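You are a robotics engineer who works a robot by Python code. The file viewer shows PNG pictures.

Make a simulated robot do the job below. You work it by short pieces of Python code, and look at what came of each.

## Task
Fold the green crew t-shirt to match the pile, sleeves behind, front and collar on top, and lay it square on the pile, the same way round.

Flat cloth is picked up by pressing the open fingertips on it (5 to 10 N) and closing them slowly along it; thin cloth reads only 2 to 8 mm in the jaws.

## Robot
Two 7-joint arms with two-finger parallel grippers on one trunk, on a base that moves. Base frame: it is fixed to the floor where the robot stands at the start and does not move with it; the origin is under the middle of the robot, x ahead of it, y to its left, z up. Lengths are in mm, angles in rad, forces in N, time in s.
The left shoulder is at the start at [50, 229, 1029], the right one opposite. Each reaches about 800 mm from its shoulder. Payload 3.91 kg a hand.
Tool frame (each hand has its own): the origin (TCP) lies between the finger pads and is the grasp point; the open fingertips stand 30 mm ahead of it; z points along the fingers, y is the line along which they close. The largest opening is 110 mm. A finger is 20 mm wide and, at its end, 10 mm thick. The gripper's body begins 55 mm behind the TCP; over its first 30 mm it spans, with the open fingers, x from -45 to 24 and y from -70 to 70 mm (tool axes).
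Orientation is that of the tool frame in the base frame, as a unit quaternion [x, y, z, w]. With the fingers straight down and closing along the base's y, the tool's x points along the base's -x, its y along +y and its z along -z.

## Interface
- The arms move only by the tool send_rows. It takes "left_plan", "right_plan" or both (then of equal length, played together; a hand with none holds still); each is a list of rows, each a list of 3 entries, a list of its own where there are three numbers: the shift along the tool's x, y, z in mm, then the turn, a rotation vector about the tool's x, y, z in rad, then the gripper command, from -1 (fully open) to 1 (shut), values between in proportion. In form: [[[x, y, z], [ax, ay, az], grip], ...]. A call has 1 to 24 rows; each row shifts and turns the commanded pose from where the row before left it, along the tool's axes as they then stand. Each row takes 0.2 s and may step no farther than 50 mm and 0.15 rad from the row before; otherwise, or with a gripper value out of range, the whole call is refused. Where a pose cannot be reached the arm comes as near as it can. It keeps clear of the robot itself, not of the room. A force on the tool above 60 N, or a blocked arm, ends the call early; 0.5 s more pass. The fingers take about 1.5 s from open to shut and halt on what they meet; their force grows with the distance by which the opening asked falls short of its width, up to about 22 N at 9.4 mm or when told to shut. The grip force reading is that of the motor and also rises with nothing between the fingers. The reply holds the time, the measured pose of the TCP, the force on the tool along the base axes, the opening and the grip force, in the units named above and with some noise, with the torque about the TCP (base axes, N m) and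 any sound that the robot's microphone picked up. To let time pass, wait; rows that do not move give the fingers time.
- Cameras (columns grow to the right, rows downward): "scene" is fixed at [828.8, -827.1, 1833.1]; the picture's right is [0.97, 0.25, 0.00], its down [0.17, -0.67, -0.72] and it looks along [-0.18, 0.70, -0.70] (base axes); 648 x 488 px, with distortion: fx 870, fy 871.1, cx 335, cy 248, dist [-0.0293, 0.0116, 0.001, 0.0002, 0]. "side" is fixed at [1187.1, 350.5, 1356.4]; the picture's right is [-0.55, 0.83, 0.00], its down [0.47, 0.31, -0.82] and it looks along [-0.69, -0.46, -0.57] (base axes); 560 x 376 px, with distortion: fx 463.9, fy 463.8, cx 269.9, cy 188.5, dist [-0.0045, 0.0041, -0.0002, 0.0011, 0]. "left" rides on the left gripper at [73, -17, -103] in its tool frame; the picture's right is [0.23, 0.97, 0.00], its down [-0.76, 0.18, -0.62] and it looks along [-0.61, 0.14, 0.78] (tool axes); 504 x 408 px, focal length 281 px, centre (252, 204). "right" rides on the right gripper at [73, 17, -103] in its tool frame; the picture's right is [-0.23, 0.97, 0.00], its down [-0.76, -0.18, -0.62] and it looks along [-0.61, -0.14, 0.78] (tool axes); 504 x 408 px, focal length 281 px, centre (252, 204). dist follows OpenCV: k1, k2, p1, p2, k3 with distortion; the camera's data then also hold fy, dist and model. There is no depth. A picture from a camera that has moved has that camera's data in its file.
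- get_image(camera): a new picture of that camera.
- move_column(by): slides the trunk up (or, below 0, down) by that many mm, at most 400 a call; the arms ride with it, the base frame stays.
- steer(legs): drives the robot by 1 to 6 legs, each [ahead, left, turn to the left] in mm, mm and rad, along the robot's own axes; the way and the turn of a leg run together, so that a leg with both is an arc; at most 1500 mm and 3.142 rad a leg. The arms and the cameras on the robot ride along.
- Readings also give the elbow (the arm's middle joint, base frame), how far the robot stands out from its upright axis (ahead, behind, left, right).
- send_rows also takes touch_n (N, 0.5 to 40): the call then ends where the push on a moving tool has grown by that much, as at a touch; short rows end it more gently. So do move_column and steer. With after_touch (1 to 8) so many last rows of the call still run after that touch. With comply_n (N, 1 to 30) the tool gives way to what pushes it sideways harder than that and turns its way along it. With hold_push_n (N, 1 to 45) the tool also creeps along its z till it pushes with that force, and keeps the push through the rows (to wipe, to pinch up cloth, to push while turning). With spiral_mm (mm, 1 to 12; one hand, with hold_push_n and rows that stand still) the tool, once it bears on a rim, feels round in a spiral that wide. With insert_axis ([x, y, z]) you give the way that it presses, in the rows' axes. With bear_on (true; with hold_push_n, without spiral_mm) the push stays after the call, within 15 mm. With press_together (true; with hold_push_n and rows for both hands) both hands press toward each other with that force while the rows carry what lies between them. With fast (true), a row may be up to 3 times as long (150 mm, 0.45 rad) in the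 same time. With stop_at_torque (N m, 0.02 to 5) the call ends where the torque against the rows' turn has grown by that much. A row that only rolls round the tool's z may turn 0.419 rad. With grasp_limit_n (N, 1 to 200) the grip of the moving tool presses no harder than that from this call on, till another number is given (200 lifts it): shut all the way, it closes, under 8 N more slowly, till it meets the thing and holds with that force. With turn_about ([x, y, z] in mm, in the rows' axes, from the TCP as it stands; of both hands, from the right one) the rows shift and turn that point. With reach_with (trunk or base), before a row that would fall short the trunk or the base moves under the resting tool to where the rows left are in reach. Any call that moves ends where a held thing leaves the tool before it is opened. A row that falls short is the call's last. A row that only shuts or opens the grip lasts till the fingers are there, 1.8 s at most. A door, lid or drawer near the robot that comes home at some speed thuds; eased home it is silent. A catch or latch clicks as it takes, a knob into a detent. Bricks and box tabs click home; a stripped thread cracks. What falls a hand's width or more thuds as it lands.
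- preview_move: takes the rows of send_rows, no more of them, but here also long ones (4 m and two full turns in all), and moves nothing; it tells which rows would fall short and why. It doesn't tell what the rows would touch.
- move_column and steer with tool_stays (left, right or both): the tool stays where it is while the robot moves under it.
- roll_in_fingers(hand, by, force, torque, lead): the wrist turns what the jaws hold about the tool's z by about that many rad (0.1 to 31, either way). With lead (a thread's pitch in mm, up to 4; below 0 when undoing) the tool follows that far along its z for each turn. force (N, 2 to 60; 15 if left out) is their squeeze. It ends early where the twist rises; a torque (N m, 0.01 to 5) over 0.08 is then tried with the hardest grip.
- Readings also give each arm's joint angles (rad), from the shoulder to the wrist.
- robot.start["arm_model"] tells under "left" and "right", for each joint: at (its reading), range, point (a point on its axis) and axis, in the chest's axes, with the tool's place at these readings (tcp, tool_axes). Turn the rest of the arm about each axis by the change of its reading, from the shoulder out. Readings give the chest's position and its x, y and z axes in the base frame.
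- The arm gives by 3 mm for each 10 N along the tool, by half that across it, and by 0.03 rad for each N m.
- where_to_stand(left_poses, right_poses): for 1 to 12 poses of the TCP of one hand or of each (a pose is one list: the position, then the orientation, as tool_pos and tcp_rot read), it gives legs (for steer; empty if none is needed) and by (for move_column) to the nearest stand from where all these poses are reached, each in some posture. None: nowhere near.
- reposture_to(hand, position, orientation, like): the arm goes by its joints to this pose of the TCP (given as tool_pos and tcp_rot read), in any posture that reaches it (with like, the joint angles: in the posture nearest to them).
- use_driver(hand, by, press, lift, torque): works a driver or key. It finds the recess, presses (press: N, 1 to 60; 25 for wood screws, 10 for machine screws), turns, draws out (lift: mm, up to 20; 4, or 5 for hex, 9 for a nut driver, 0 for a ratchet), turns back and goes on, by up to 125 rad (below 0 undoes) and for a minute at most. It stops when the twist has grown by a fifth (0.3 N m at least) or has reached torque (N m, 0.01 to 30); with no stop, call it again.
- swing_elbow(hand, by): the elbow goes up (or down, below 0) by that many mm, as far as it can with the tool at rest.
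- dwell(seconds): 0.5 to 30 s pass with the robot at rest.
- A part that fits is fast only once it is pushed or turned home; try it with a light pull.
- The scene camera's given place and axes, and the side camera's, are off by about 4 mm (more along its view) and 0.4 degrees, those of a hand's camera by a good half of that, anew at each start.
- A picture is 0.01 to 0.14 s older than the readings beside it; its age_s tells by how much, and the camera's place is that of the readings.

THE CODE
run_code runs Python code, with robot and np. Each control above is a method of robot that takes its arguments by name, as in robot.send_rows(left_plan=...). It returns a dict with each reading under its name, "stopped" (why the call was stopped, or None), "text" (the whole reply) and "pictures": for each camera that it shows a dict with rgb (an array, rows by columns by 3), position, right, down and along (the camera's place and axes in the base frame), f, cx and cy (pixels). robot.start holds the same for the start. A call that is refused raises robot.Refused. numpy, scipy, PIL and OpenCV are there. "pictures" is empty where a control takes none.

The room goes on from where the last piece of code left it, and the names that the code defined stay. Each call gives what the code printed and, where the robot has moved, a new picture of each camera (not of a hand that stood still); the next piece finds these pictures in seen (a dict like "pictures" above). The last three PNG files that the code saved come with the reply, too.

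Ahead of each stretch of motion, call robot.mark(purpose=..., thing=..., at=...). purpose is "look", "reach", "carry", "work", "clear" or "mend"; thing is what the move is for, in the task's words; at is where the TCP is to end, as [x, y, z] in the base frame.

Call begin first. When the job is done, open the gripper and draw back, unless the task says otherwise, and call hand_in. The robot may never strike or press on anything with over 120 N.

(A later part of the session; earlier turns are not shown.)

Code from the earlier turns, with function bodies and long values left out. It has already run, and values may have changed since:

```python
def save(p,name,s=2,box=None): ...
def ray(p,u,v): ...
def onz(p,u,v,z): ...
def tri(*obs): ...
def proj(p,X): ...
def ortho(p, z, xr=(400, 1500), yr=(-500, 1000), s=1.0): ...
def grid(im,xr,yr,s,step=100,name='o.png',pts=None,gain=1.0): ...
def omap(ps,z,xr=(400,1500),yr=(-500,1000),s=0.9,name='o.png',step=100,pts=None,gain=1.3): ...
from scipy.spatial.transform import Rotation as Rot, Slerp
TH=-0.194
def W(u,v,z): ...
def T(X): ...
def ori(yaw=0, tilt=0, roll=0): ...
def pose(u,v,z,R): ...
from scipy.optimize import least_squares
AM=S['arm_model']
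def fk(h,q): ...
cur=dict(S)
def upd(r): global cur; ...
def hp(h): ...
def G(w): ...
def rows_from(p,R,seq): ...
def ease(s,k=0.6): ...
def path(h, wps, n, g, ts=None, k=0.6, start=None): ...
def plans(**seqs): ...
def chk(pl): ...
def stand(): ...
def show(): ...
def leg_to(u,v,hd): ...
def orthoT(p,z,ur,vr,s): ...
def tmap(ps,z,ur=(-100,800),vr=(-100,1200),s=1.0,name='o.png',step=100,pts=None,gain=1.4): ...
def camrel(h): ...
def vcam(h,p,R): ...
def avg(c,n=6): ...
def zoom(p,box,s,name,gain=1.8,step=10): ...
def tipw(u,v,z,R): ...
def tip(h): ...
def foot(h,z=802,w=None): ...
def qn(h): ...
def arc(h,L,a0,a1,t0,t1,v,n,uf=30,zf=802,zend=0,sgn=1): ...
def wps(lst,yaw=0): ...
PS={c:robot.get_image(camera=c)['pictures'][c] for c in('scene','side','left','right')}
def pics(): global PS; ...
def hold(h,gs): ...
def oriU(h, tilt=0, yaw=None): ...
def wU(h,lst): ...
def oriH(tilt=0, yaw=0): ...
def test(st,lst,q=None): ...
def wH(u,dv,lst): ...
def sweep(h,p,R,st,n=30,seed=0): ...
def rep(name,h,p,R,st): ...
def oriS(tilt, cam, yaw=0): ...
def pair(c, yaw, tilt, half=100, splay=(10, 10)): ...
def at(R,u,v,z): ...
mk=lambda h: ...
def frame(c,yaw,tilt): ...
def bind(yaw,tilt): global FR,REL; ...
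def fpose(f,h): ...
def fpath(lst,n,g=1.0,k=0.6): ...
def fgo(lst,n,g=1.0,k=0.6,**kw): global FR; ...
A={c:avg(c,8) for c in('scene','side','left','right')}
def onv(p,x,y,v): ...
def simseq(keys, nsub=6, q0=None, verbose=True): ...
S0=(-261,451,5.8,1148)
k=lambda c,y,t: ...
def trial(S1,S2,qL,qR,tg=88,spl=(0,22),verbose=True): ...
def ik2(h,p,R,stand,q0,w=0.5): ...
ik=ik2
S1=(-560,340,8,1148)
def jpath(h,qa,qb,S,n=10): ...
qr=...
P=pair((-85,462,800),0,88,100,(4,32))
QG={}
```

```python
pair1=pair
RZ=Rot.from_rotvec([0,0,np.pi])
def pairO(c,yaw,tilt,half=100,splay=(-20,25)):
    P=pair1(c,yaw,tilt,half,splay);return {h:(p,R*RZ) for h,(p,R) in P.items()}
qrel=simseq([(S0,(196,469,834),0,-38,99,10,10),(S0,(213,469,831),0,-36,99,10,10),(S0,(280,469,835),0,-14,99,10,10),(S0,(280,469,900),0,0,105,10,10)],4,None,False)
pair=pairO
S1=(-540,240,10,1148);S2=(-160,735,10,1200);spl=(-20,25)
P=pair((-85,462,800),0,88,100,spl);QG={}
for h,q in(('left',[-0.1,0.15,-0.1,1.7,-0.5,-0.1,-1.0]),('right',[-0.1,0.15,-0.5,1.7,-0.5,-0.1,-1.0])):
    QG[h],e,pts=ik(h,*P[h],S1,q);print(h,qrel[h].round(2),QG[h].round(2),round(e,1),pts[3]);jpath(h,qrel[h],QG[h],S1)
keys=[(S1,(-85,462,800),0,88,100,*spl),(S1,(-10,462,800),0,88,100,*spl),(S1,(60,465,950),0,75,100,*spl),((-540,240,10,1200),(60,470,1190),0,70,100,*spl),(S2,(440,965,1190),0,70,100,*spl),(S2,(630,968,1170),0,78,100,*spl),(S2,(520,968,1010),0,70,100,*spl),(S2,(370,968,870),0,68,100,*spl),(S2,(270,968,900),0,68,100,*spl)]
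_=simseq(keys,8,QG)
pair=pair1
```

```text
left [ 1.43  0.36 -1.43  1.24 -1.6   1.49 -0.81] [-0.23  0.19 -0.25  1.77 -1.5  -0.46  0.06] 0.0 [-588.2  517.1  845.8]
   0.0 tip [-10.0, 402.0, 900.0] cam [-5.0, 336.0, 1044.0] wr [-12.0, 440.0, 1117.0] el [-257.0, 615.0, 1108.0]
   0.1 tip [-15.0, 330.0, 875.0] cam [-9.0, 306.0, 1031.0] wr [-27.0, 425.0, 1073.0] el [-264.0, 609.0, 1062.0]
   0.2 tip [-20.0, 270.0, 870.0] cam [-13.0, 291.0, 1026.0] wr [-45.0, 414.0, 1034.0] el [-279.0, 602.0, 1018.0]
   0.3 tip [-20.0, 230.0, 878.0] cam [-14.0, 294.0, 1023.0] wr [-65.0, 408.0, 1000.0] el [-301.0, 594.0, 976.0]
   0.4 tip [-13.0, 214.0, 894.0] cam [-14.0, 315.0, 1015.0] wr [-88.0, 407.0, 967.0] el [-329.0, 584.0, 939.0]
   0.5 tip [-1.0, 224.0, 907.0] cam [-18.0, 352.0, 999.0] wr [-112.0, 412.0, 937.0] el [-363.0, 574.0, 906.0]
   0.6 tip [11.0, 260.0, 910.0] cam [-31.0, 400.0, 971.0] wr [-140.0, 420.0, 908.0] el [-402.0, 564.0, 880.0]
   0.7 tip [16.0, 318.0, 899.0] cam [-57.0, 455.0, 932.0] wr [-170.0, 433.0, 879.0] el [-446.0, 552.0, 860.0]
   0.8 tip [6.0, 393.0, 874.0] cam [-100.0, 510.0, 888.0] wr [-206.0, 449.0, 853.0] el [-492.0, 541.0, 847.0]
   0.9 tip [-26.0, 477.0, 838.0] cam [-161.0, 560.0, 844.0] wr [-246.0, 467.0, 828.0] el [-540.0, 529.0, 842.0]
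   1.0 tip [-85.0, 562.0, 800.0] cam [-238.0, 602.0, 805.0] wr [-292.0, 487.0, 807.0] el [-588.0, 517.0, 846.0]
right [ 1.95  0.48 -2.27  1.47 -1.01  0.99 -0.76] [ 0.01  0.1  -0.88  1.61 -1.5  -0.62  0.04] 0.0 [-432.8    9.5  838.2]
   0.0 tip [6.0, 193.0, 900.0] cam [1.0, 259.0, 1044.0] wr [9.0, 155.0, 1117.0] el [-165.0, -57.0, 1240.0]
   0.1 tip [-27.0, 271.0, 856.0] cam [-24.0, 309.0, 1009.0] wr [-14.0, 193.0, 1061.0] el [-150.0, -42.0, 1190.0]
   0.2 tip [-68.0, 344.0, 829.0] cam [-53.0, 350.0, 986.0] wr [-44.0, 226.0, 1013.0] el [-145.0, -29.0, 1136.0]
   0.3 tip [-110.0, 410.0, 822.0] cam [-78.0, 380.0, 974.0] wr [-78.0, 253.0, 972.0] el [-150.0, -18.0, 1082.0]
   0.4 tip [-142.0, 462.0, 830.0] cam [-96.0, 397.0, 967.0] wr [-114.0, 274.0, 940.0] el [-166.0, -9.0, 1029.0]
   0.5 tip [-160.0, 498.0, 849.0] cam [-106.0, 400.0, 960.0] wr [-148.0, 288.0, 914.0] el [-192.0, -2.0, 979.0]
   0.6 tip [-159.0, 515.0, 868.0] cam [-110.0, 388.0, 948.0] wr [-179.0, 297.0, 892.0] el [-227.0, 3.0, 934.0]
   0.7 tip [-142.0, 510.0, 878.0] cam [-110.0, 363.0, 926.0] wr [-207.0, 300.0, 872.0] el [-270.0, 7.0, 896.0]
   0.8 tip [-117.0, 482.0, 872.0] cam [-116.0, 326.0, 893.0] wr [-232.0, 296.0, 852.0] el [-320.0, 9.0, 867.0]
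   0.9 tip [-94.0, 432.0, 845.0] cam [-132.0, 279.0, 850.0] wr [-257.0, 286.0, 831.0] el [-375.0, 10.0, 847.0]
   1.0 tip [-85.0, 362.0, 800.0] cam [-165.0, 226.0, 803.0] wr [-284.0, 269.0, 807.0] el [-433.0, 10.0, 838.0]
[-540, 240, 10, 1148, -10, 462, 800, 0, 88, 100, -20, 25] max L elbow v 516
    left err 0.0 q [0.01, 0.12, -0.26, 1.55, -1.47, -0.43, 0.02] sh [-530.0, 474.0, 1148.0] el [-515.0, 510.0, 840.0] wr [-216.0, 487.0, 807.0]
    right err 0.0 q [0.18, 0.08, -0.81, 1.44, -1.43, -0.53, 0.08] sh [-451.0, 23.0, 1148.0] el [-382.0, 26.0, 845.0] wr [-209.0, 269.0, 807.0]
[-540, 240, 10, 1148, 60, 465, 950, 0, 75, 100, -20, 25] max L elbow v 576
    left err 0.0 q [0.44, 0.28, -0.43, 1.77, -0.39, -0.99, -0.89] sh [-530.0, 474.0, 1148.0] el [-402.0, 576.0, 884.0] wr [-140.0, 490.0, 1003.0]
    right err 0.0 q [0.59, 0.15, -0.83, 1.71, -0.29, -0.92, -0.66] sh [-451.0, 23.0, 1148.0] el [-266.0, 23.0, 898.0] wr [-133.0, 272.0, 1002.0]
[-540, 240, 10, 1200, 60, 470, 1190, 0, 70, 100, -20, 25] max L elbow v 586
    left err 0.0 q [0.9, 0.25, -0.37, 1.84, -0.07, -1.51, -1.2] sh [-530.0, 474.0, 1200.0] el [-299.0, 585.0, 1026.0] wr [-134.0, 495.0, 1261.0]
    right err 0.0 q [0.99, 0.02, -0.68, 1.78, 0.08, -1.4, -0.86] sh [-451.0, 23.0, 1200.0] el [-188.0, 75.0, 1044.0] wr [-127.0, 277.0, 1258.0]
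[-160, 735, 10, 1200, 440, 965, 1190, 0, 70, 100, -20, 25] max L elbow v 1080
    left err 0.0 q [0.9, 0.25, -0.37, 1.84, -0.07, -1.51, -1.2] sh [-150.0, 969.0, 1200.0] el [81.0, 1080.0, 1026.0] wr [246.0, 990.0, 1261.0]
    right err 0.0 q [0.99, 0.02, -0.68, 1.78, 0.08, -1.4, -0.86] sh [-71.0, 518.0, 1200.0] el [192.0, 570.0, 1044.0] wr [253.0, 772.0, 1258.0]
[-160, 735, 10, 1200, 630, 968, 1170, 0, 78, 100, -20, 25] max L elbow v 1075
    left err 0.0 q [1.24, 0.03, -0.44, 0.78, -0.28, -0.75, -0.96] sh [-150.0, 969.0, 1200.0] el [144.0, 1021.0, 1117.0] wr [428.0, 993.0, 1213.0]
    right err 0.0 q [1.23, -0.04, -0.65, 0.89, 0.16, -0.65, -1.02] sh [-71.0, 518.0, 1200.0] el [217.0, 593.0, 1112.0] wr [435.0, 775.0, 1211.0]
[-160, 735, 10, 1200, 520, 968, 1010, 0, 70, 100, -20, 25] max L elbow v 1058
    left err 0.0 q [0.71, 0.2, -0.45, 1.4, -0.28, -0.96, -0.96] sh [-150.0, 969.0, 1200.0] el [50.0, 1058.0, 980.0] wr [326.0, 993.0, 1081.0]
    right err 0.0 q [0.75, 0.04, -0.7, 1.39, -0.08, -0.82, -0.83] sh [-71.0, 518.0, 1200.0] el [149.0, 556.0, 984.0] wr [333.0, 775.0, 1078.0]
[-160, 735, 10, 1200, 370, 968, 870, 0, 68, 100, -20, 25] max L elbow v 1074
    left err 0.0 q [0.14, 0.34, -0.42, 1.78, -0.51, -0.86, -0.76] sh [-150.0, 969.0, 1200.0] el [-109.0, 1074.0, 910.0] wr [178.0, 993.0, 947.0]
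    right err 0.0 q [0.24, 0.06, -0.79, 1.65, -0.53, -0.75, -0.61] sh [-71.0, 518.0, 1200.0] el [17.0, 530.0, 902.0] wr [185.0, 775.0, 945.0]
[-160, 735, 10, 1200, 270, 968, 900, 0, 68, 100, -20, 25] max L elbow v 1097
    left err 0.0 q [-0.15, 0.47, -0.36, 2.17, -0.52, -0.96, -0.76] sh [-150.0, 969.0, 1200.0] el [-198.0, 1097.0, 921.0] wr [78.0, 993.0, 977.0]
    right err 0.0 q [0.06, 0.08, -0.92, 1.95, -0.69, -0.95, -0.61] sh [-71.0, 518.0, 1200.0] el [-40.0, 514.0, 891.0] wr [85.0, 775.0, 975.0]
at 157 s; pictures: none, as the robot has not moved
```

```python
def bodyT(S):
    c=W(S[0],S[1],S[3]);Rc=Rot.from_euler('z',TH+np.radians(S[2]));return c,Rc
def optpath(h,qa,qb,S,N=10,lam=0.006,bulge=(0,0,0)):
    c,Rc=bodyT(S)
    tipq=lambda q:(lambda a,B,P:a+B@np.array([0,0,30]))(*fk(h,q))
    ta,tb=tipq(qa),tipq(qb);ts=np.linspace(0,1,N+1)[1:-1]
    bl=Rc.inv().apply(W(*bulge)-W(0,0,0))
    def f(x):
        Q=np.vstack([qa,x.reshape(-1,7),qb]);r=[np.diff(Q,axis=0).ravel()*np.sqrt(N),np.diff(Q,2,axis=0).ravel()*N*0.6]
        for t,q in zip(ts,Q[1:-1]): r.append(lam*(tipq(q)-(ta+(tb-ta)*t+bl*np.sin(np.pi*t))))
        return np.concatenate(r)
    x0=np.array([qa+(qb-qa)*t for t in ts]).ravel();s=least_squares(f,x0,max_nfev=25)
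    return np.vstack([qa,s.x.reshape(-1,7),qb])
def qpose(h,q,S):
    c,Rc=bodyT(S);a,B,P=fk(h,q);return c+Rc.apply(a),Rc*Rot.from_matrix(B),np.array([T(c+Rc.apply(x)) for x in P])
from scipy.interpolate import CubicSpline
QP={}
import time;t0=time.time()
for h,b in(('left',(60,0,30)),('right',(60,-20,30))):
    Q=optpath(h,qrel[h],QG[h],S1,8,0.012,b);QP[h]=Q;print(h,round(time.time()-t0,1))
    f=CubicSpline(np.linspace(0,1,len(Q)),Q);q=qrel[h].copy()
    for i,t in enumerate(np.linspace(0,1,25)):
        p,R,pts=qpose(h,f(t),S1);q,e,pt2=ik(h,p,R,S1,q)
        if i%2==0: print('  ',T(p+R.apply([0,0,30])).round().tolist(),'cam',T(p+R.apply([90,0,-100])).round().tolist(),'wr',pts[5].round().tolist(),f(t).round(2).tolist(),'| sim',q.round(2).tolist(),round(e,1))
```

```text
left 0.3
   [-10.0, 402.0, 900.0] cam [-5.0, 336.0, 1044.0] wr [-12.0, 440.0, 1117.0] [1.43, 0.36, -1.43, 1.24, -1.6, 1.49, -0.81] | sim [1.43, 0.36, -1.43, 1.24, -1.6, 1.49, -0.81] 0.0
   [2.0, 406.0, 892.0] cam [9.0, 375.0, 1047.0] wr [-21.0, 490.0, 1094.0] [1.29, 0.47, -1.28, 1.29, -1.59, 1.34, -0.74] | sim [1.33, 0.47, -1.34, 1.29, -1.55, 1.31, -0.74] 0.0
   [14.0, 417.0, 890.0] cam [16.0, 420.0, 1048.0] wr [-37.0, 534.0, 1069.0] [1.15, 0.55, -1.14, 1.34, -1.58, 1.19, -0.67] | sim [1.22, 0.58, -1.26, 1.34, -1.5, 1.12, -0.67] 0.0
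   [24.0, 433.0, 888.0] cam [16.0, 465.0, 1043.0] wr [-57.0, 568.0, 1042.0] [1.01, 0.62, -1.0, 1.39, -1.57, 1.03, -0.59] | sim [1.11, 0.67, -1.18, 1.39, -1.45, 0.94, -0.6] 0.0
   [29.0, 448.0, 886.0] cam [9.0, 504.0, 1032.0] wr [-81.0, 592.0, 1012.0] [0.85, 0.67, -0.88, 1.44, -1.56, 0.88, -0.52] | sim [0.99, 0.74, -1.11, 1.44, -1.4, 0.75, -0.54] 0.0
   [30.0, 463.0, 881.0] cam [-4.0, 539.0, 1016.0] wr [-106.0, 604.0, 979.0] [0.69, 0.69, -0.76, 1.49, -1.54, 0.71, -0.45] | sim [0.86, 0.79, -1.05, 1.49, -1.34, 0.55, -0.48] 0.0
   [28.0, 476.0, 874.0] cam [-22.0, 567.0, 993.0] wr [-133.0, 608.0, 946.0] [0.54, 0.68, -0.66, 1.54, -1.54, 0.55, -0.38] | sim [0.72, 0.81, -0.98, 1.54, -1.27, 0.35, -0.45] 0.0
   [21.0, 488.0, 865.0] cam [-46.0, 590.0, 966.0] wr [-160.0, 603.0, 912.0] [0.38, 0.65, -0.56, 1.58, -1.53, 0.38, -0.3] | sim [0.55, 0.8, -0.87, 1.58, -1.19, 0.18, -0.45] 0.0
   [11.0, 500.0, 855.0] cam [-74.0, 607.0, 934.0] wr [-188.0, 590.0, 880.0] [0.24, 0.6, -0.48, 1.62, -1.52, 0.21, -0.23] | sim [0.33, 0.71, -0.68, 1.62, -1.14, 0.07, -0.49] 0.0
   [-4.0, 514.0, 843.0] cam [-109.0, 617.0, 901.0] wr [-216.0, 570.0, 852.0] [0.1, 0.52, -0.41, 1.66, -1.52, 0.04, -0.16] | sim [0.12, 0.55, -0.45, 1.66, -1.14, 0.01, -0.51] 0.0
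   [-24.0, 528.0, 831.0] cam [-148.0, 620.0, 867.0] wr [-244.0, 544.0, 830.0] [-0.02, 0.42, -0.35, 1.7, -1.51, -0.13, -0.08] | sim [-0.06, 0.3, -0.22, 1.7, -1.17, -0.0, -0.54] 0.0
   [-51.0, 544.0, 816.0] cam [-191.0, 614.0, 834.0] wr [-269.0, 515.0, 815.0] [-0.13, 0.31, -0.3, 1.73, -1.51, -0.3, -0.01] | sim [-0.15, 0.21, -0.21, 1.73, -1.58, -0.2, -0.02] 0.0
   [-85.0, 562.0, 800.0] cam [-238.0, 602.0, 805.0] wr [-292.0, 487.0, 807.0] [-0.23, 0.19, -0.25, 1.77, -1.5, -0.46, 0.06] | sim [-0.24, 0.11, -0.19, 1.77, -1.56, -0.38, 0.06] 0.0
right 1.2
   [6.0, 193.0, 900.0] cam [1.0, 259.0, 1044.0] wr [9.0, 155.0, 1117.0] [1.95, 0.48, -2.27, 1.47, -1.01, 0.99, -0.76] | sim [1.95, 0.48, -2.27, 1.47, -1.01, 0.99, -0.76] 0.0
   [14.0, 213.0, 891.0] cam [14.0, 248.0, 1045.0] wr [9.0, 132.0, 1096.0] [1.83, 0.59, -2.13, 1.49, -1.05, 0.87, -0.69] | sim [1.88, 0.56, -2.22, 1.49, -0.97, 0.82, -0.73] 0.0
   [23.0, 226.0, 888.0] cam [27.0, 232.0, 1046.0] wr [5.0, 109.0, 1074.0] [1.69, 0.68, -2.0, 1.52, -1.09, 0.74, -0.63] | sim [1.81, 0.64, -2.17, 1.52, -0.92, 0.66, -0.71] 0.0
   [32.0, 236.0, 886.0] cam [35.0, 213.0, 1042.0] wr [-2.0, 92.0, 1049.0] [1.55, 0.76, -1.86, 1.55, -1.13, 0.62, -0.56] | sim [1.72, 0.7, -2.12, 1.55, -0.87, 0.5, -0.7] 0.0
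   [37.0, 245.0, 883.0] cam [38.0, 198.0, 1034.0] wr [-14.0, 82.0, 1022.0] [1.4, 0.81, -1.73, 1.57, -1.17, 0.48, -0.49] | sim [1.61, 0.76, -2.04, 1.57, -0.81, 0.35, -0.72] 0.0
   [37.0, 257.0, 878.0] cam [35.0, 186.0, 1020.0] wr [-29.0, 80.0, 991.0] [1.24, 0.82, -1.6, 1.6, -1.21, 0.35, -0.43] | sim [1.46, 0.79, -1.91, 1.6, -0.75, 0.21, -0.75] 0.0
   [33.0, 271.0, 871.0] cam [28.0, 179.0, 999.0] wr [-49.0, 86.0, 958.0] [1.07, 0.81, -1.48, 1.62, -1.25, 0.2, -0.36] | sim [1.23, 0.81, -1.71, 1.62, -0.71, 0.1, -0.8] 0.0
   [24.0, 288.0, 862.0] cam [15.0, 177.0, 974.0] wr [-73.0, 100.0, 922.0] [0.89, 0.77, -1.36, 1.63, -1.29, 0.06, -0.3] | sim [0.95, 0.77, -1.44, 1.63, -0.7, 0.02, -0.85] 0.0
   [10.0, 307.0, 851.0] cam [-4.0, 179.0, 942.0] wr [-103.0, 122.0, 886.0] [0.71, 0.69, -1.25, 1.64, -1.33, -0.08, -0.23] | sim [0.64, 0.67, -1.14, 1.64, -0.75, -0.02, -0.87] 0.0
   [-8.0, 326.0, 839.0] cam [-31.0, 185.0, 906.0] wr [-141.0, 152.0, 853.0] [0.53, 0.58, -1.14, 1.63, -1.38, -0.22, -0.16] | sim [0.34, 0.48, -0.86, 1.63, -0.82, -0.03, -0.91] 0.0
   [-32.0, 344.0, 827.0] cam [-67.0, 196.0, 869.0] wr [-186.0, 188.0, 826.0] [0.35, 0.44, -1.05, 1.63, -1.42, -0.36, -0.1] | sim [0.08, 0.21, -0.61, 1.63, -0.88, 0.01, -0.97] 0.0
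   [-57.0, 357.0, 815.0] cam [-112.0, 210.0, 833.0] wr [-236.0, 228.0, 810.0] [0.18, 0.28, -0.96, 1.62, -1.46, -0.49, -0.03] | sim [0.07, 0.19, -0.8, 1.62, -1.57, -0.35, -0.05] 0.0
   [-85.0, 362.0, 800.0] cam [-165.0, 226.0, 803.0] wr [-284.0, 269.0, 807.0] [0.01, 0.1, -0.88, 1.61, -1.5, -0.62, 0.04] | sim [0.01, 0.1, -0.88, 1.61, -1.5, -0.62, 0.04] 0.0
at 157 s; pictures: none, as the robot has not moved
```

```python
robot.mark(purpose='clear',thing='green crew t-shirt: let go of the fold end',at=[float(x) for x in W(285,470,960)])
F0=FR.copy()
sa,fa=fpath([(213,470,831,0,-36)],4,1.0,0.8);FR=fa
sb={h:[(sa[h][-1][0],sa[h][-1][1],G(40))]*3 for h in sa}
sc,fc=fpath([(245,470,832,0,-26),(277,470,841,0,-14),(284,470,930,0,0)],14,G(40),0.5);FR=F0
sq={h:sa[h]+sb[h]+sc[h] for h in sa};pl=plans(**sq);chk(pl);t=robot.preview_move(**pl)['text'];print(t)
if 'every row' in t:
    upd(robot.send_rows(**pl));FR=fc;show();pics()
    zoom(PS['scene'],(240,150,500,400),4,'a.png',step=20)
    zoom(PS['side'],(200,150,460,376),4,'b.png',step=20)
```

```text
left_plan 21 max step 15.0 0.079
right_plan 21 max step 14.9 0.079
every row is in reach
t 161.9 stand (np.float64(-261.3), np.float64(451.1), np.float64(5.8), 1148.2) stopped None
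left tcp [285.8 574.  960.1] tip [285.5 568.6 930.6] w 40.7 gf 0.0 F [0.0, -0.2, 0.2] elbow [  55.4  796.7 1125.1] q [1.484, 0.335, -1.422, 1.197, -1.553, 1.538, -0.824]
right tcp [283.6 366.8 958.4] tip [283.8 371.7 928.8] w 40.3 gf 0.0 F [0.2, 0.1, -0.2] elbow [  91.8  123.9 1240.2] q [1.944, 0.492, -2.162, 1.459, -1.066, 1.094, -0.719]
at 162 s; pictures: scene, right, left, side, a.png, b.png
```

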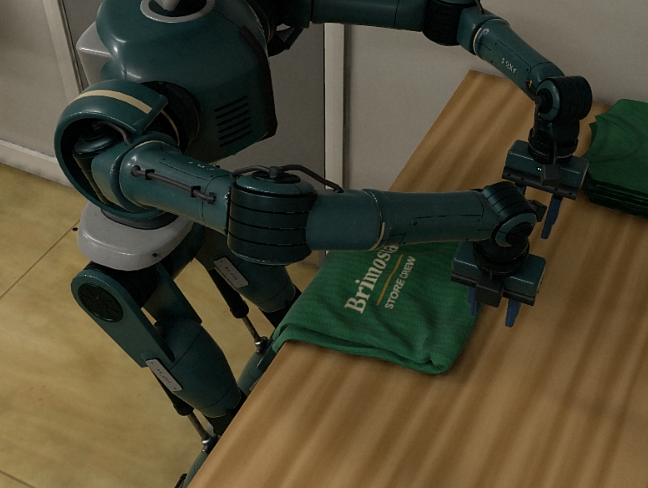

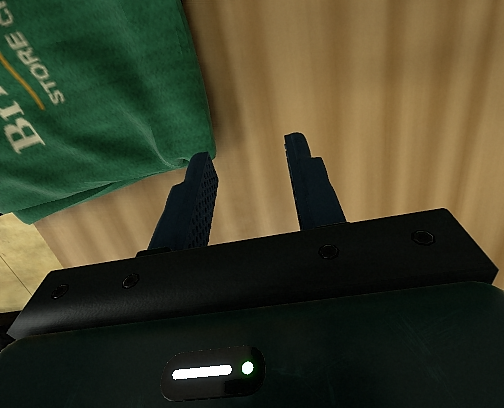

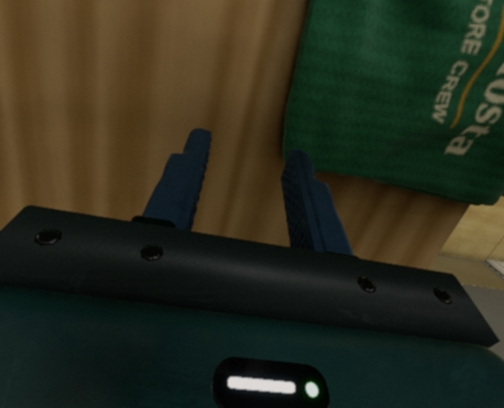

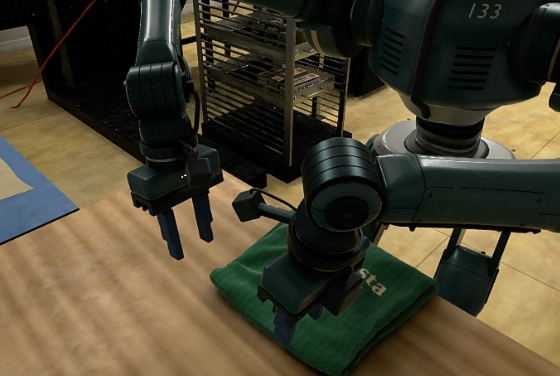

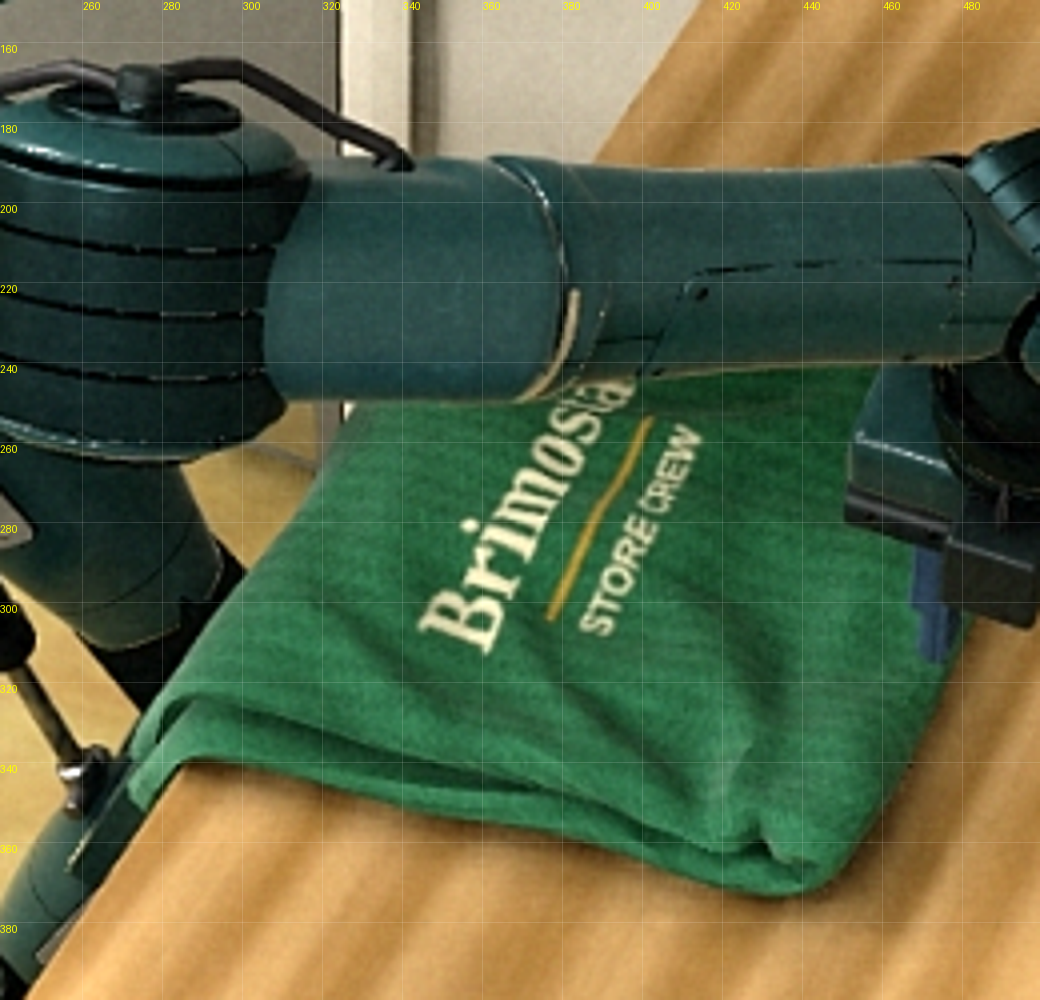

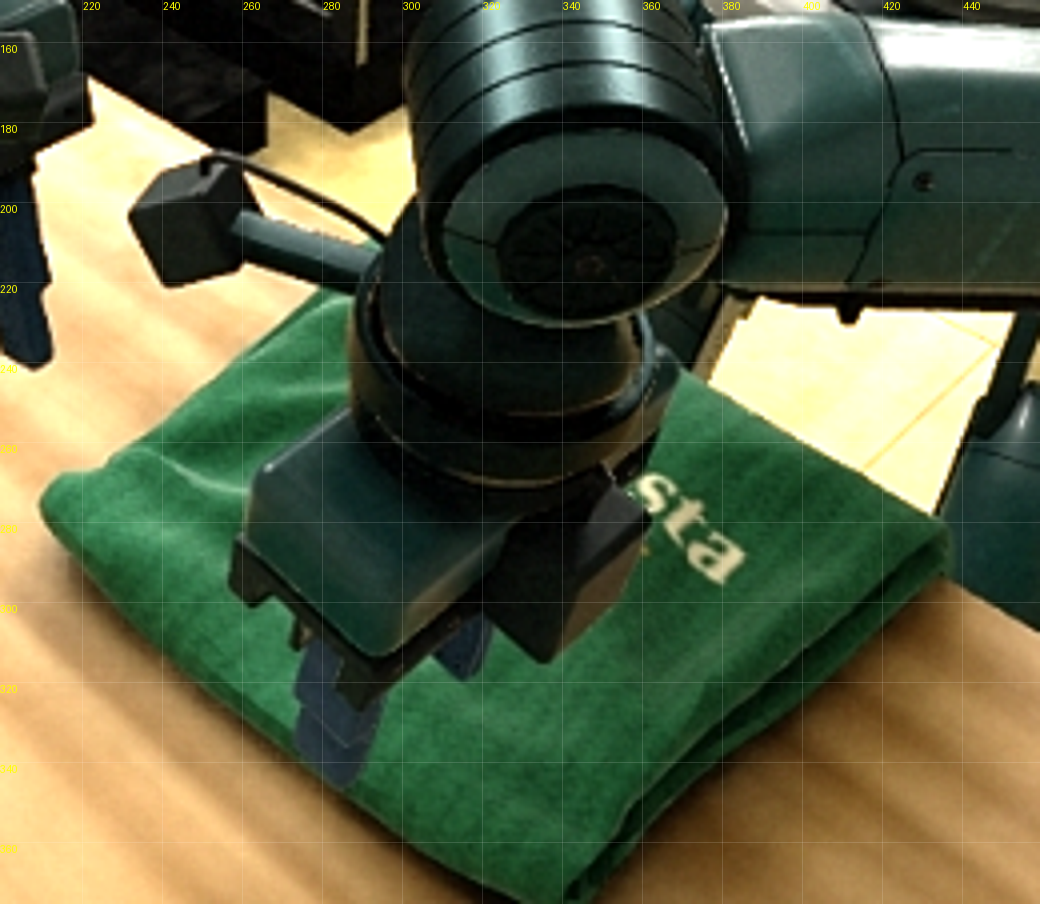

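```python
robot.mark(purpose='reach',thing='green crew t-shirt: take its collar end',at=[float(x) for x in W(-40,462,805)])
lg=leg_to(-555,220,12);print(lg)
upd(robot.steer(legs=[lg]));show()
A={c:avg(c,8) for c in('scene','side','left','right')}
tmap([A['scene']],818,(-120,330),(250,680),2.2,'a.png',step=50,gain=1.8)
tmap([A['side']],818,(-120,330),(250,680),2.2,'b.png',step=50,gain=1.6)
```

```text
[-326.177936513314, -182.83001862893013, 0.10743951023931955]
t 164.4 stand (np.float64(-562.5), np.float64(220.8), np.float64(12.6), 1148.4) stopped None
left tcp [-34.7 406.2 958.9] tip [-34.4 400.9 929.4] w 40.7 gf 0.0 F [-0.1, 0.2, 0.3] elbow [-289.2  600.4 1124.8] q [1.484, 0.335, -1.422, 1.196, -1.553, 1.538, -0.826]
right tcp [-13.3 200.5 957.7] tip [-13.8 205.3 928.1] w 40.3 gf 0.1 F [0.1, 0.1, 0.1] elbow [-177.2  -63.4 1240. ] q [1.943, 0.492, -2.162, 1.459, -1.066, 1.094, -0.721]
at 164 s; pictures: scene, right, left, side, a.png, b.png
```

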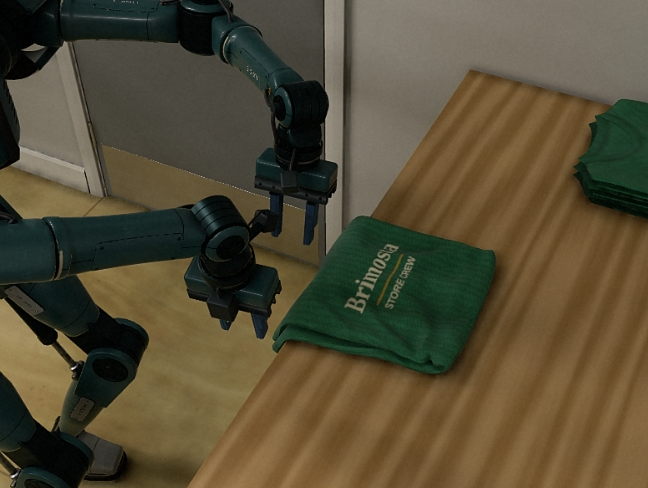

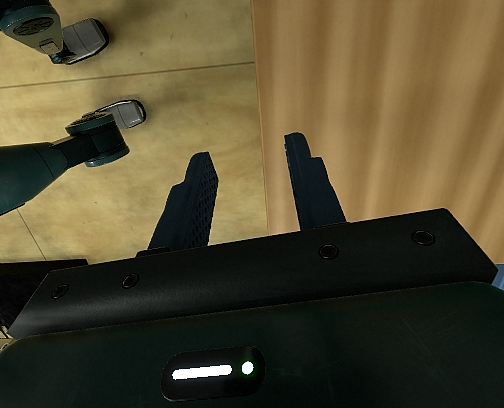

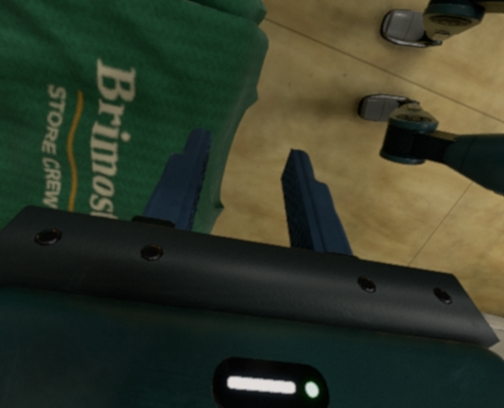

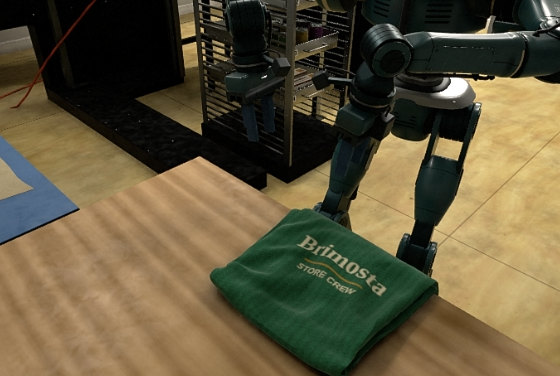

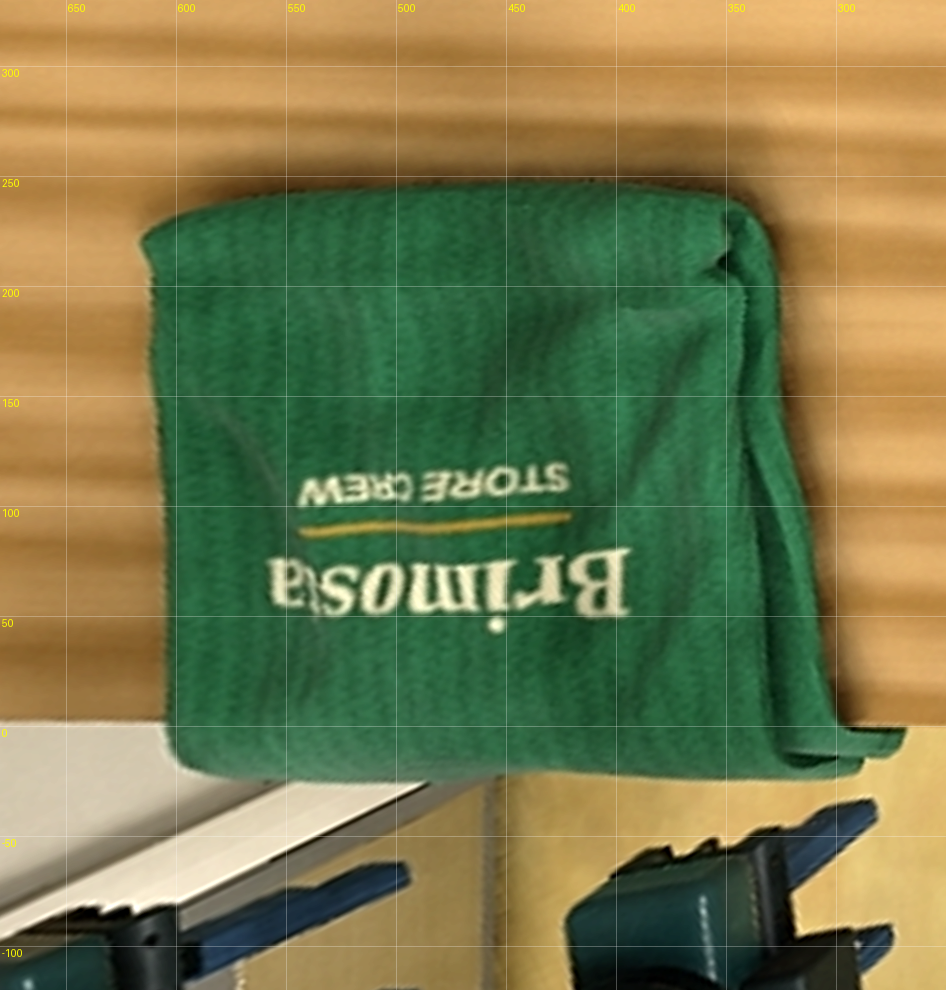

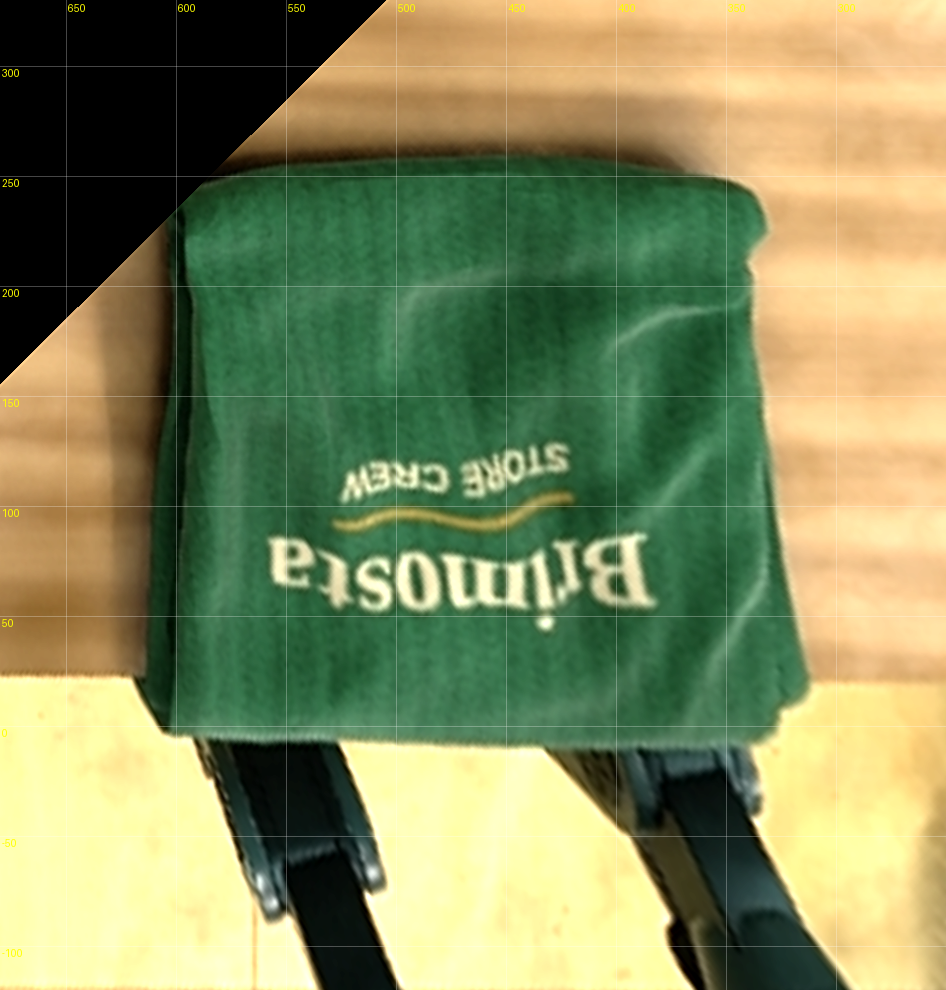

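```python
S1=tuple(float(x) for x in stand());spl=(-18,30)
PG=pairO((-105,466,805),0,88,100,spl);QG={};SQ={}
for h,q,b in(('left',[-0.2,0.19,-0.25,1.77,-1.5,-0.4,0.0],(-15,0,45)),('right',[0.0,0.1,-0.88,1.6,-1.5,-0.5,0.0],(-15,-20,45))):
    qa=np.array(cur[h+'_joint angles']);QG[h],e,pts=ik(h,*PG[h],S1,q)
    Q=optpath(h,qa,QG[h],S1,8,0.014,b);f=CubicSpline(np.linspace(0,1,len(Q)),Q)
    p0,R0,_=qpose(h,qa,S1);pc,Rc_=hp(h);dp=pc-p0;dR=(Rc_*R0.inv()).as_rotvec()
    print(h,'model offset',dp.round(1),dR.round(3),'goal',QG[h].round(2),round(e,1),pts[3])
    ss=np.clip(ease(np.arange(1,25)/24,0.35),0,1);seq=[];q=qa.copy()
    for i,t in enumerate(ss):
        p,R,pts=qpose(h,f(t),S1);q,e,pt2=ik(h,p,R,S1,q)
        p=p+dp*(1-t);R=Rot.from_rotvec(dR*(1-t))*R;w=40+60*min(1,max(0,(t-0.3)/0.5));seq.append((p,R,G(w)))
        if i%2==1:
            cs=[T(p+R.apply([x,y,z])) for x,y,z in [(0,s_*(w/2+10),30) for s_ in(-1,1)]]
            print('  ',[c.round().tolist() for c in cs],'cam',T(p+R.apply([90,0,-100])).round().tolist(),'| sim',q.round(2).tolist(),round(e,1),'el',pt2[3].round().tolist())
    SQ[h]=seq
pl=plans(**SQ);chk(pl);print(robot.preview_move(**pl)['text'])
```

```text
left model offset [ 0.4 -1.3 -1.6] [ 0.002  0.001 -0.003] goal [-0.18  0.21 -0.23  1.75 -1.44 -0.35  0.03] 0.0 [-612.7  506.7  846. ]
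   [[-9.0, 410.0, 923.0], [-68.0, 398.0, 925.0]] cam [-26.0, 366.0, 1077.0] | sim [1.41, 0.44, -1.35, 1.27, -1.49, 1.43, -0.78] 0.0 el [-310.0, 629.0, 1106.0]
   [[-14.0, 423.0, 920.0], [-71.0, 403.0, 924.0]] cam [-30.0, 406.0, 1079.0] | sim [1.32, 0.56, -1.27, 1.35, -1.42, 1.31, -0.72] 0.0 el [-337.0, 658.0, 1085.0]
   [[-22.0, 442.0, 918.0], [-74.0, 414.0, 926.0]] cam [-39.0, 452.0, 1078.0] | sim [1.2, 0.69, -1.2, 1.45, -1.35, 1.15, -0.66] 0.0 el [-372.0, 685.0, 1065.0]
   [[-30.0, 463.0, 914.0], [-78.0, 428.0, 926.0]] cam [-54.0, 498.0, 1070.0] | sim [1.08, 0.81, -1.13, 1.54, -1.27, 0.97, -0.6] 0.0 el [-411.0, 707.0, 1048.0]
   [[-36.0, 486.0, 903.0], [-85.0, 438.0, 926.0]] cam [-72.0, 538.0, 1052.0] | sim [0.93, 0.91, -1.07, 1.63, -1.19, 0.76, -0.55] 0.0 el [-449.0, 721.0, 1035.0]
   [[-42.0, 506.0, 885.0], [-87.0, 446.0, 922.0]] cam [-92.0, 572.0, 1027.0] | sim [0.77, 0.97, -1.01, 1.69, -1.09, 0.54, -0.52] 0.0 el [-482.0, 726.0, 1020.0]
   [[-47.0, 524.0, 862.0], [-84.0, 456.0, 918.0]] cam [-114.0, 600.0, 992.0] | sim [0.56, 0.98, -0.9, 1.73, -0.97, 0.32, -0.54] 0.0 el [-510.0, 721.0, 997.0]
   [[-54.0, 540.0, 833.0], [-79.0, 470.0, 912.0]] cam [-139.0, 621.0, 952.0] | sim [0.29, 0.88, -0.68, 1.76, -0.87, 0.15, -0.6] 0.0 el [-541.0, 697.0, 955.0]
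   [[-64.0, 552.0, 804.0], [-75.0, 492.0, 906.0]] cam [-169.0, 632.0, 909.0] | sim [0.06, 0.68, -0.44, 1.76, -0.85, 0.05, -0.63] 0.0 el [-572.0, 646.0, 904.0]
   [[-76.0, 560.0, 781.0], [-78.0, 519.0, 894.0]] cam [-200.0, 633.0, 870.0] | sim [-0.09, 0.42, -0.25, 1.76, -0.87, -0.01, -0.66] 0.0 el [-596.0, 572.0, 862.0]
   [[-91.0, 564.0, 762.0], [-88.0, 545.0, 880.0]] cam [-230.0, 625.0, 836.0] | sim [-0.17, 0.14, -0.08, 1.76, -0.92, -0.02, -0.69] 0.0 el [-605.0, 487.0, 842.0]
   [[-107.0, 566.0, 745.0], [-103.0, 566.0, 865.0]] cam [-256.0, 611.0, 810.0] | sim [-0.2, 0.11, -0.13, 1.75, -1.49, -0.25, -0.01] 0.0 el [-612.0, 476.0, 842.0]
right model offset [-0.2 -1.4 -0.8] [-0.003  0.002 -0.004] goal [ 0.01  0.1  -0.84  1.61 -1.48 -0.53  0.01] 0.0 [-444.1   -4.   838.6]
   [[-52.0, 217.0, 923.0], [8.0, 220.0, 922.0]] cam [-22.0, 264.0, 1073.0] | sim [1.9, 0.56, -2.13, 1.51, -1.03, 0.99, -0.7] 0.0 el [-177.0, -83.0, 1226.0]
   [[-60.0, 231.0, 921.0], [-0.0, 230.0, 918.0]] cam [-22.0, 251.0, 1076.0] | sim [1.85, 0.65, -2.09, 1.57, -0.98, 0.86, -0.68] 0.0 el [-182.0, -106.0, 1210.0]
   [[-67.0, 244.0, 922.0], [-8.0, 238.0, 916.0]] cam [-22.0, 233.0, 1076.0] | sim [1.79, 0.74, -2.05, 1.64, -0.93, 0.72, -0.66] 0.0 el [-189.0, -130.0, 1191.0]
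   [[-75.0, 257.0, 923.0], [-16.0, 246.0, 912.0]] cam [-24.0, 216.0, 1070.0] | sim [1.7, 0.81, -2.0, 1.71, -0.87, 0.56, -0.66] 0.0 el [-197.0, -150.0, 1169.0]
   [[-88.0, 274.0, 922.0], [-21.0, 255.0, 902.0]] cam [-30.0, 202.0, 1055.0] | sim [1.57, 0.87, -1.93, 1.77, -0.8, 0.39, -0.67] 0.0 el [-205.0, -163.0, 1141.0]
   [[-99.0, 295.0, 918.0], [-26.0, 268.0, 885.0]] cam [-37.0, 193.0, 1030.0] | sim [1.36, 0.89, -1.79, 1.81, -0.71, 0.23, -0.73] 0.0 el [-214.0, -170.0, 1100.0]
   [[-107.0, 319.0, 913.0], [-33.0, 285.0, 862.0]] cam [-46.0, 189.0, 996.0] | sim [1.03, 0.86, -1.53, 1.82, -0.64, 0.1, -0.8] 0.0 el [-233.0, -167.0, 1038.0]
   [[-110.0, 342.0, 908.0], [-42.0, 305.0, 834.0]] cam [-59.0, 190.0, 954.0] | sim [0.65, 0.74, -1.21, 1.79, -0.65, 0.02, -0.85] 0.0 el [-273.0, -150.0, 961.0]
   [[-110.0, 361.0, 903.0], [-54.0, 325.0, 805.0]] cam [-79.0, 195.0, 910.0] | sim [0.32, 0.52, -0.91, 1.75, -0.7, -0.03, -0.89] 0.0 el [-338.0, -109.0, 890.0]
   [[-105.0, 370.0, 894.0], [-71.0, 344.0, 782.0]] cam [-107.0, 203.0, 868.0] | sim [0.05, 0.23, -0.66, 1.7, -0.78, -0.02, -0.94] 0.0 el [-420.0, -44.0, 845.0]
   [[-102.0, 371.0, 880.0], [-89.0, 358.0, 762.0]] cam [-139.0, 213.0, 833.0] | sim [0.0, 0.14, -0.72, 1.66, -1.56, -0.26, -0.06] 0.0 el [-442.0, -18.0, 840.0]
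   [[-103.0, 366.0, 865.0], [-107.0, 366.0, 745.0]] cam [-172.0, 223.0, 807.0] | sim [0.01, 0.1, -0.84, 1.61, -1.48, -0.53, 0.01] 0.0 el [-444.0, -4.0, 839.0]
left_plan 24 max step 12.0 0.158
right_plan 24 max step 15.9 0.149
every row is in reach
at 164 s; pictures: scene, side
```

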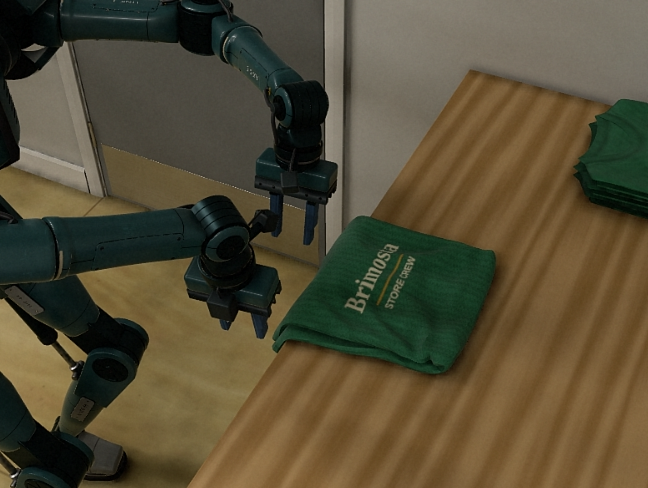

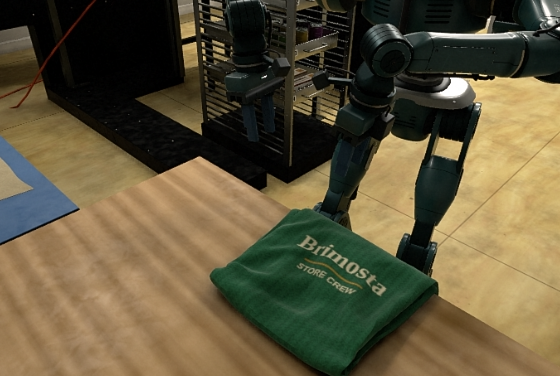

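```python
for h,b in(('left',(-45,0,45)),('right',(-55,-20,45))):
    qa=np.array(cur[h+'_joint angles'])
    Q=optpath(h,qa,QG[h],S1,8,0.014,b);f=CubicSpline(np.linspace(0,1,len(Q)),Q)
    p0,R0,_=qpose(h,qa,S1);pc,Rc_=hp(h);dp=pc-p0;dR=(Rc_*R0.inv()).as_rotvec()
    tt=np.linspace(0,1,101);Rs=[qpose(h,f(t),S1)[1] for t in tt];arc=np.r_[0,np.cumsum([(a.inv()*b_).magnitude() for a,b_ in zip(Rs[:-1],Rs[1:])])]
    wt=np.ones(24);wt[[0,-1]]=0.55;wt[[1,-2]]=0.85;ss=np.interp(np.cumsum(wt)/wt.sum()*arc[-1],arc,tt);seq=[];q=qa.copy();print(h,arc[-1].round(2))
    for i,t in enumerate(ss):
        p,R,pts=qpose(h,f(t),S1);q,e,pt2=ik(h,p,R,S1,q)
        p=p+dp*(1-t);R=Rot.from_rotvec(dR*(1-t))*R;w=40+60*min(1,max(0,(t-0.4)/0.45));seq.append((p,R,G(w)))
        if i%3==2:
            cs=[T(p+R.apply([x,y,z])) for x,y,z in [(0,s_*(w/2+10),30) for s_ in(-1,1)]]
            print('  ',[c.round().tolist() for c in cs],'cam',T(p+R.apply([90,0,-100])).round().tolist(),'| sim',q.round(2).tolist(),round(e,1),'el',pt2[3].round().tolist())
    SQ[h]=seq
pl=plans(**SQ);chk(pl);t=robot.preview_move(**pl)['text'];print(t)
mx=max(np.linalg.norm(x[1]) for r_ in pl.values() for x in r_)
if 'every row' in t and mx<0.15:
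    upd(robot.send_rows(**pl));show();pics()
```

```text
left 3.18
   [[-21.0, 417.0, 920.0], [-78.0, 401.0, 924.0]] cam [-34.0, 390.0, 1078.0] | sim [1.35, 0.52, -1.3, 1.34, -1.44, 1.37, -0.74] 0.0 el [-328.0, 650.0, 1093.0]
   [[-44.0, 449.0, 915.0], [-96.0, 421.0, 926.0]] cam [-57.0, 470.0, 1074.0] | sim [1.15, 0.77, -1.17, 1.53, -1.29, 1.12, -0.64] 0.0 el [-395.0, 700.0, 1060.0]
   [[-67.0, 482.0, 901.0], [-108.0, 443.0, 922.0]] cam [-91.0, 540.0, 1050.0] | sim [0.92, 0.97, -1.08, 1.69, -1.14, 0.78, -0.56] 0.0 el [-465.0, 730.0, 1041.0]
   [[-72.0, 512.0, 870.0], [-109.0, 454.0, 915.0]] cam [-121.0, 590.0, 1006.0] | sim [0.65, 1.05, -0.98, 1.78, -0.96, 0.43, -0.55] 0.0 el [-513.0, 734.0, 1021.0]
   [[-73.0, 535.0, 834.0], [-97.0, 471.0, 907.0]] cam [-151.0, 621.0, 952.0] | sim [0.28, 0.95, -0.7, 1.8, -0.79, 0.17, -0.64] 0.0 el [-550.0, 708.0, 969.0]
   [[-79.0, 553.0, 798.0], [-86.0, 500.0, 899.0]] cam [-185.0, 636.0, 898.0] | sim [-0.01, 0.66, -0.39, 1.79, -0.77, 0.03, -0.69] 0.0 el [-588.0, 638.0, 898.0]
   [[-91.0, 563.0, 767.0], [-88.0, 537.0, 884.0]] cam [-224.0, 631.0, 847.0] | sim [-0.16, 0.25, -0.14, 1.77, -0.83, -0.02, -0.74] 0.0 el [-609.0, 522.0, 848.0]
   [[-107.0, 566.0, 745.0], [-103.0, 566.0, 865.0]] cam [-256.0, 611.0, 810.0] | sim [-0.2, 0.11, -0.13, 1.75, -1.49, -0.25, -0.01] 0.0 el [-612.0, 476.0, 842.0]
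right 2.82
   [[-72.0, 227.0, 920.0], [-12.0, 229.0, 916.0]] cam [-32.0, 256.0, 1074.0] | sim [1.86, 0.63, -2.1, 1.58, -0.98, 0.91, -0.69] 0.0 el [-181.0, -102.0, 1214.0]
   [[-102.0, 252.0, 922.0], [-43.0, 246.0, 911.0]] cam [-45.0, 225.0, 1071.0] | sim [1.74, 0.8, -2.02, 1.75, -0.88, 0.64, -0.66] 0.0 el [-196.0, -147.0, 1178.0]
   [[-127.0, 282.0, 918.0], [-68.0, 266.0, 894.0]] cam [-59.0, 203.0, 1042.0] | sim [1.5, 0.9, -1.91, 1.87, -0.74, 0.35, -0.69] 0.0 el [-211.0, -171.0, 1127.0]
   [[-141.0, 318.0, 910.0], [-74.0, 292.0, 860.0]] cam [-70.0, 195.0, 993.0] | sim [1.05, 0.88, -1.59, 1.89, -0.61, 0.12, -0.81] 0.0 el [-234.0, -172.0, 1042.0]
   [[-137.0, 349.0, 904.0], [-77.0, 318.0, 824.0]] cam [-83.0, 196.0, 937.0] | sim [0.54, 0.71, -1.15, 1.84, -0.62, 0.0, -0.88] 0.0 el [-292.0, -146.0, 940.0]
   [[-124.0, 369.0, 898.0], [-82.0, 341.0, 792.0]] cam [-105.0, 202.0, 884.0] | sim [0.15, 0.4, -0.8, 1.76, -0.7, -0.03, -0.93] 0.0 el [-384.0, -83.0, 862.0]
   [[-109.0, 372.0, 883.0], [-93.0, 358.0, 765.0]] cam [-138.0, 212.0, 838.0] | sim [0.01, 0.17, -0.73, 1.68, -1.54, -0.22, -0.09] 0.0 el [-439.0, -27.0, 841.0]
   [[-103.0, 366.0, 865.0], [-107.0, 366.0, 745.0]] cam [-172.0, 223.0, 807.0] | sim [0.01, 0.1, -0.84, 1.61, -1.48, -0.53, 0.01] 0.0 el [-444.0, -4.0, 839.0]
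left_plan 24 max step 14.9 0.14
right_plan 24 max step 14.1 0.124
every row is in reach
t 172.0 stand (np.float64(-563.0), np.float64(220.4), np.float64(12.6), 1147.9) stopped None
left tcp [-133.9  555.8  806.3] tip [-105.3  565.   805.4] w 99.9 gf 0.2 F [-0.1, -0.5, 0.3] elbow [-612.8  478.7  842.1] q [-0.206, 0.117, -0.141, 1.759, -1.482, -0.255, -0.007]
right tcp [-130.5  350.6  806.5] tip [-104.6  365.6  805.6] w 100.3 gf 0.0 F [0.2, -0.2, -0.2] elbow [-426.4  -13.5  840. ] q [0.068, 0.145, -0.913, 1.616, -1.414, -0.6, 0.023]
at 172 s; pictures: scene, right, left, side
```

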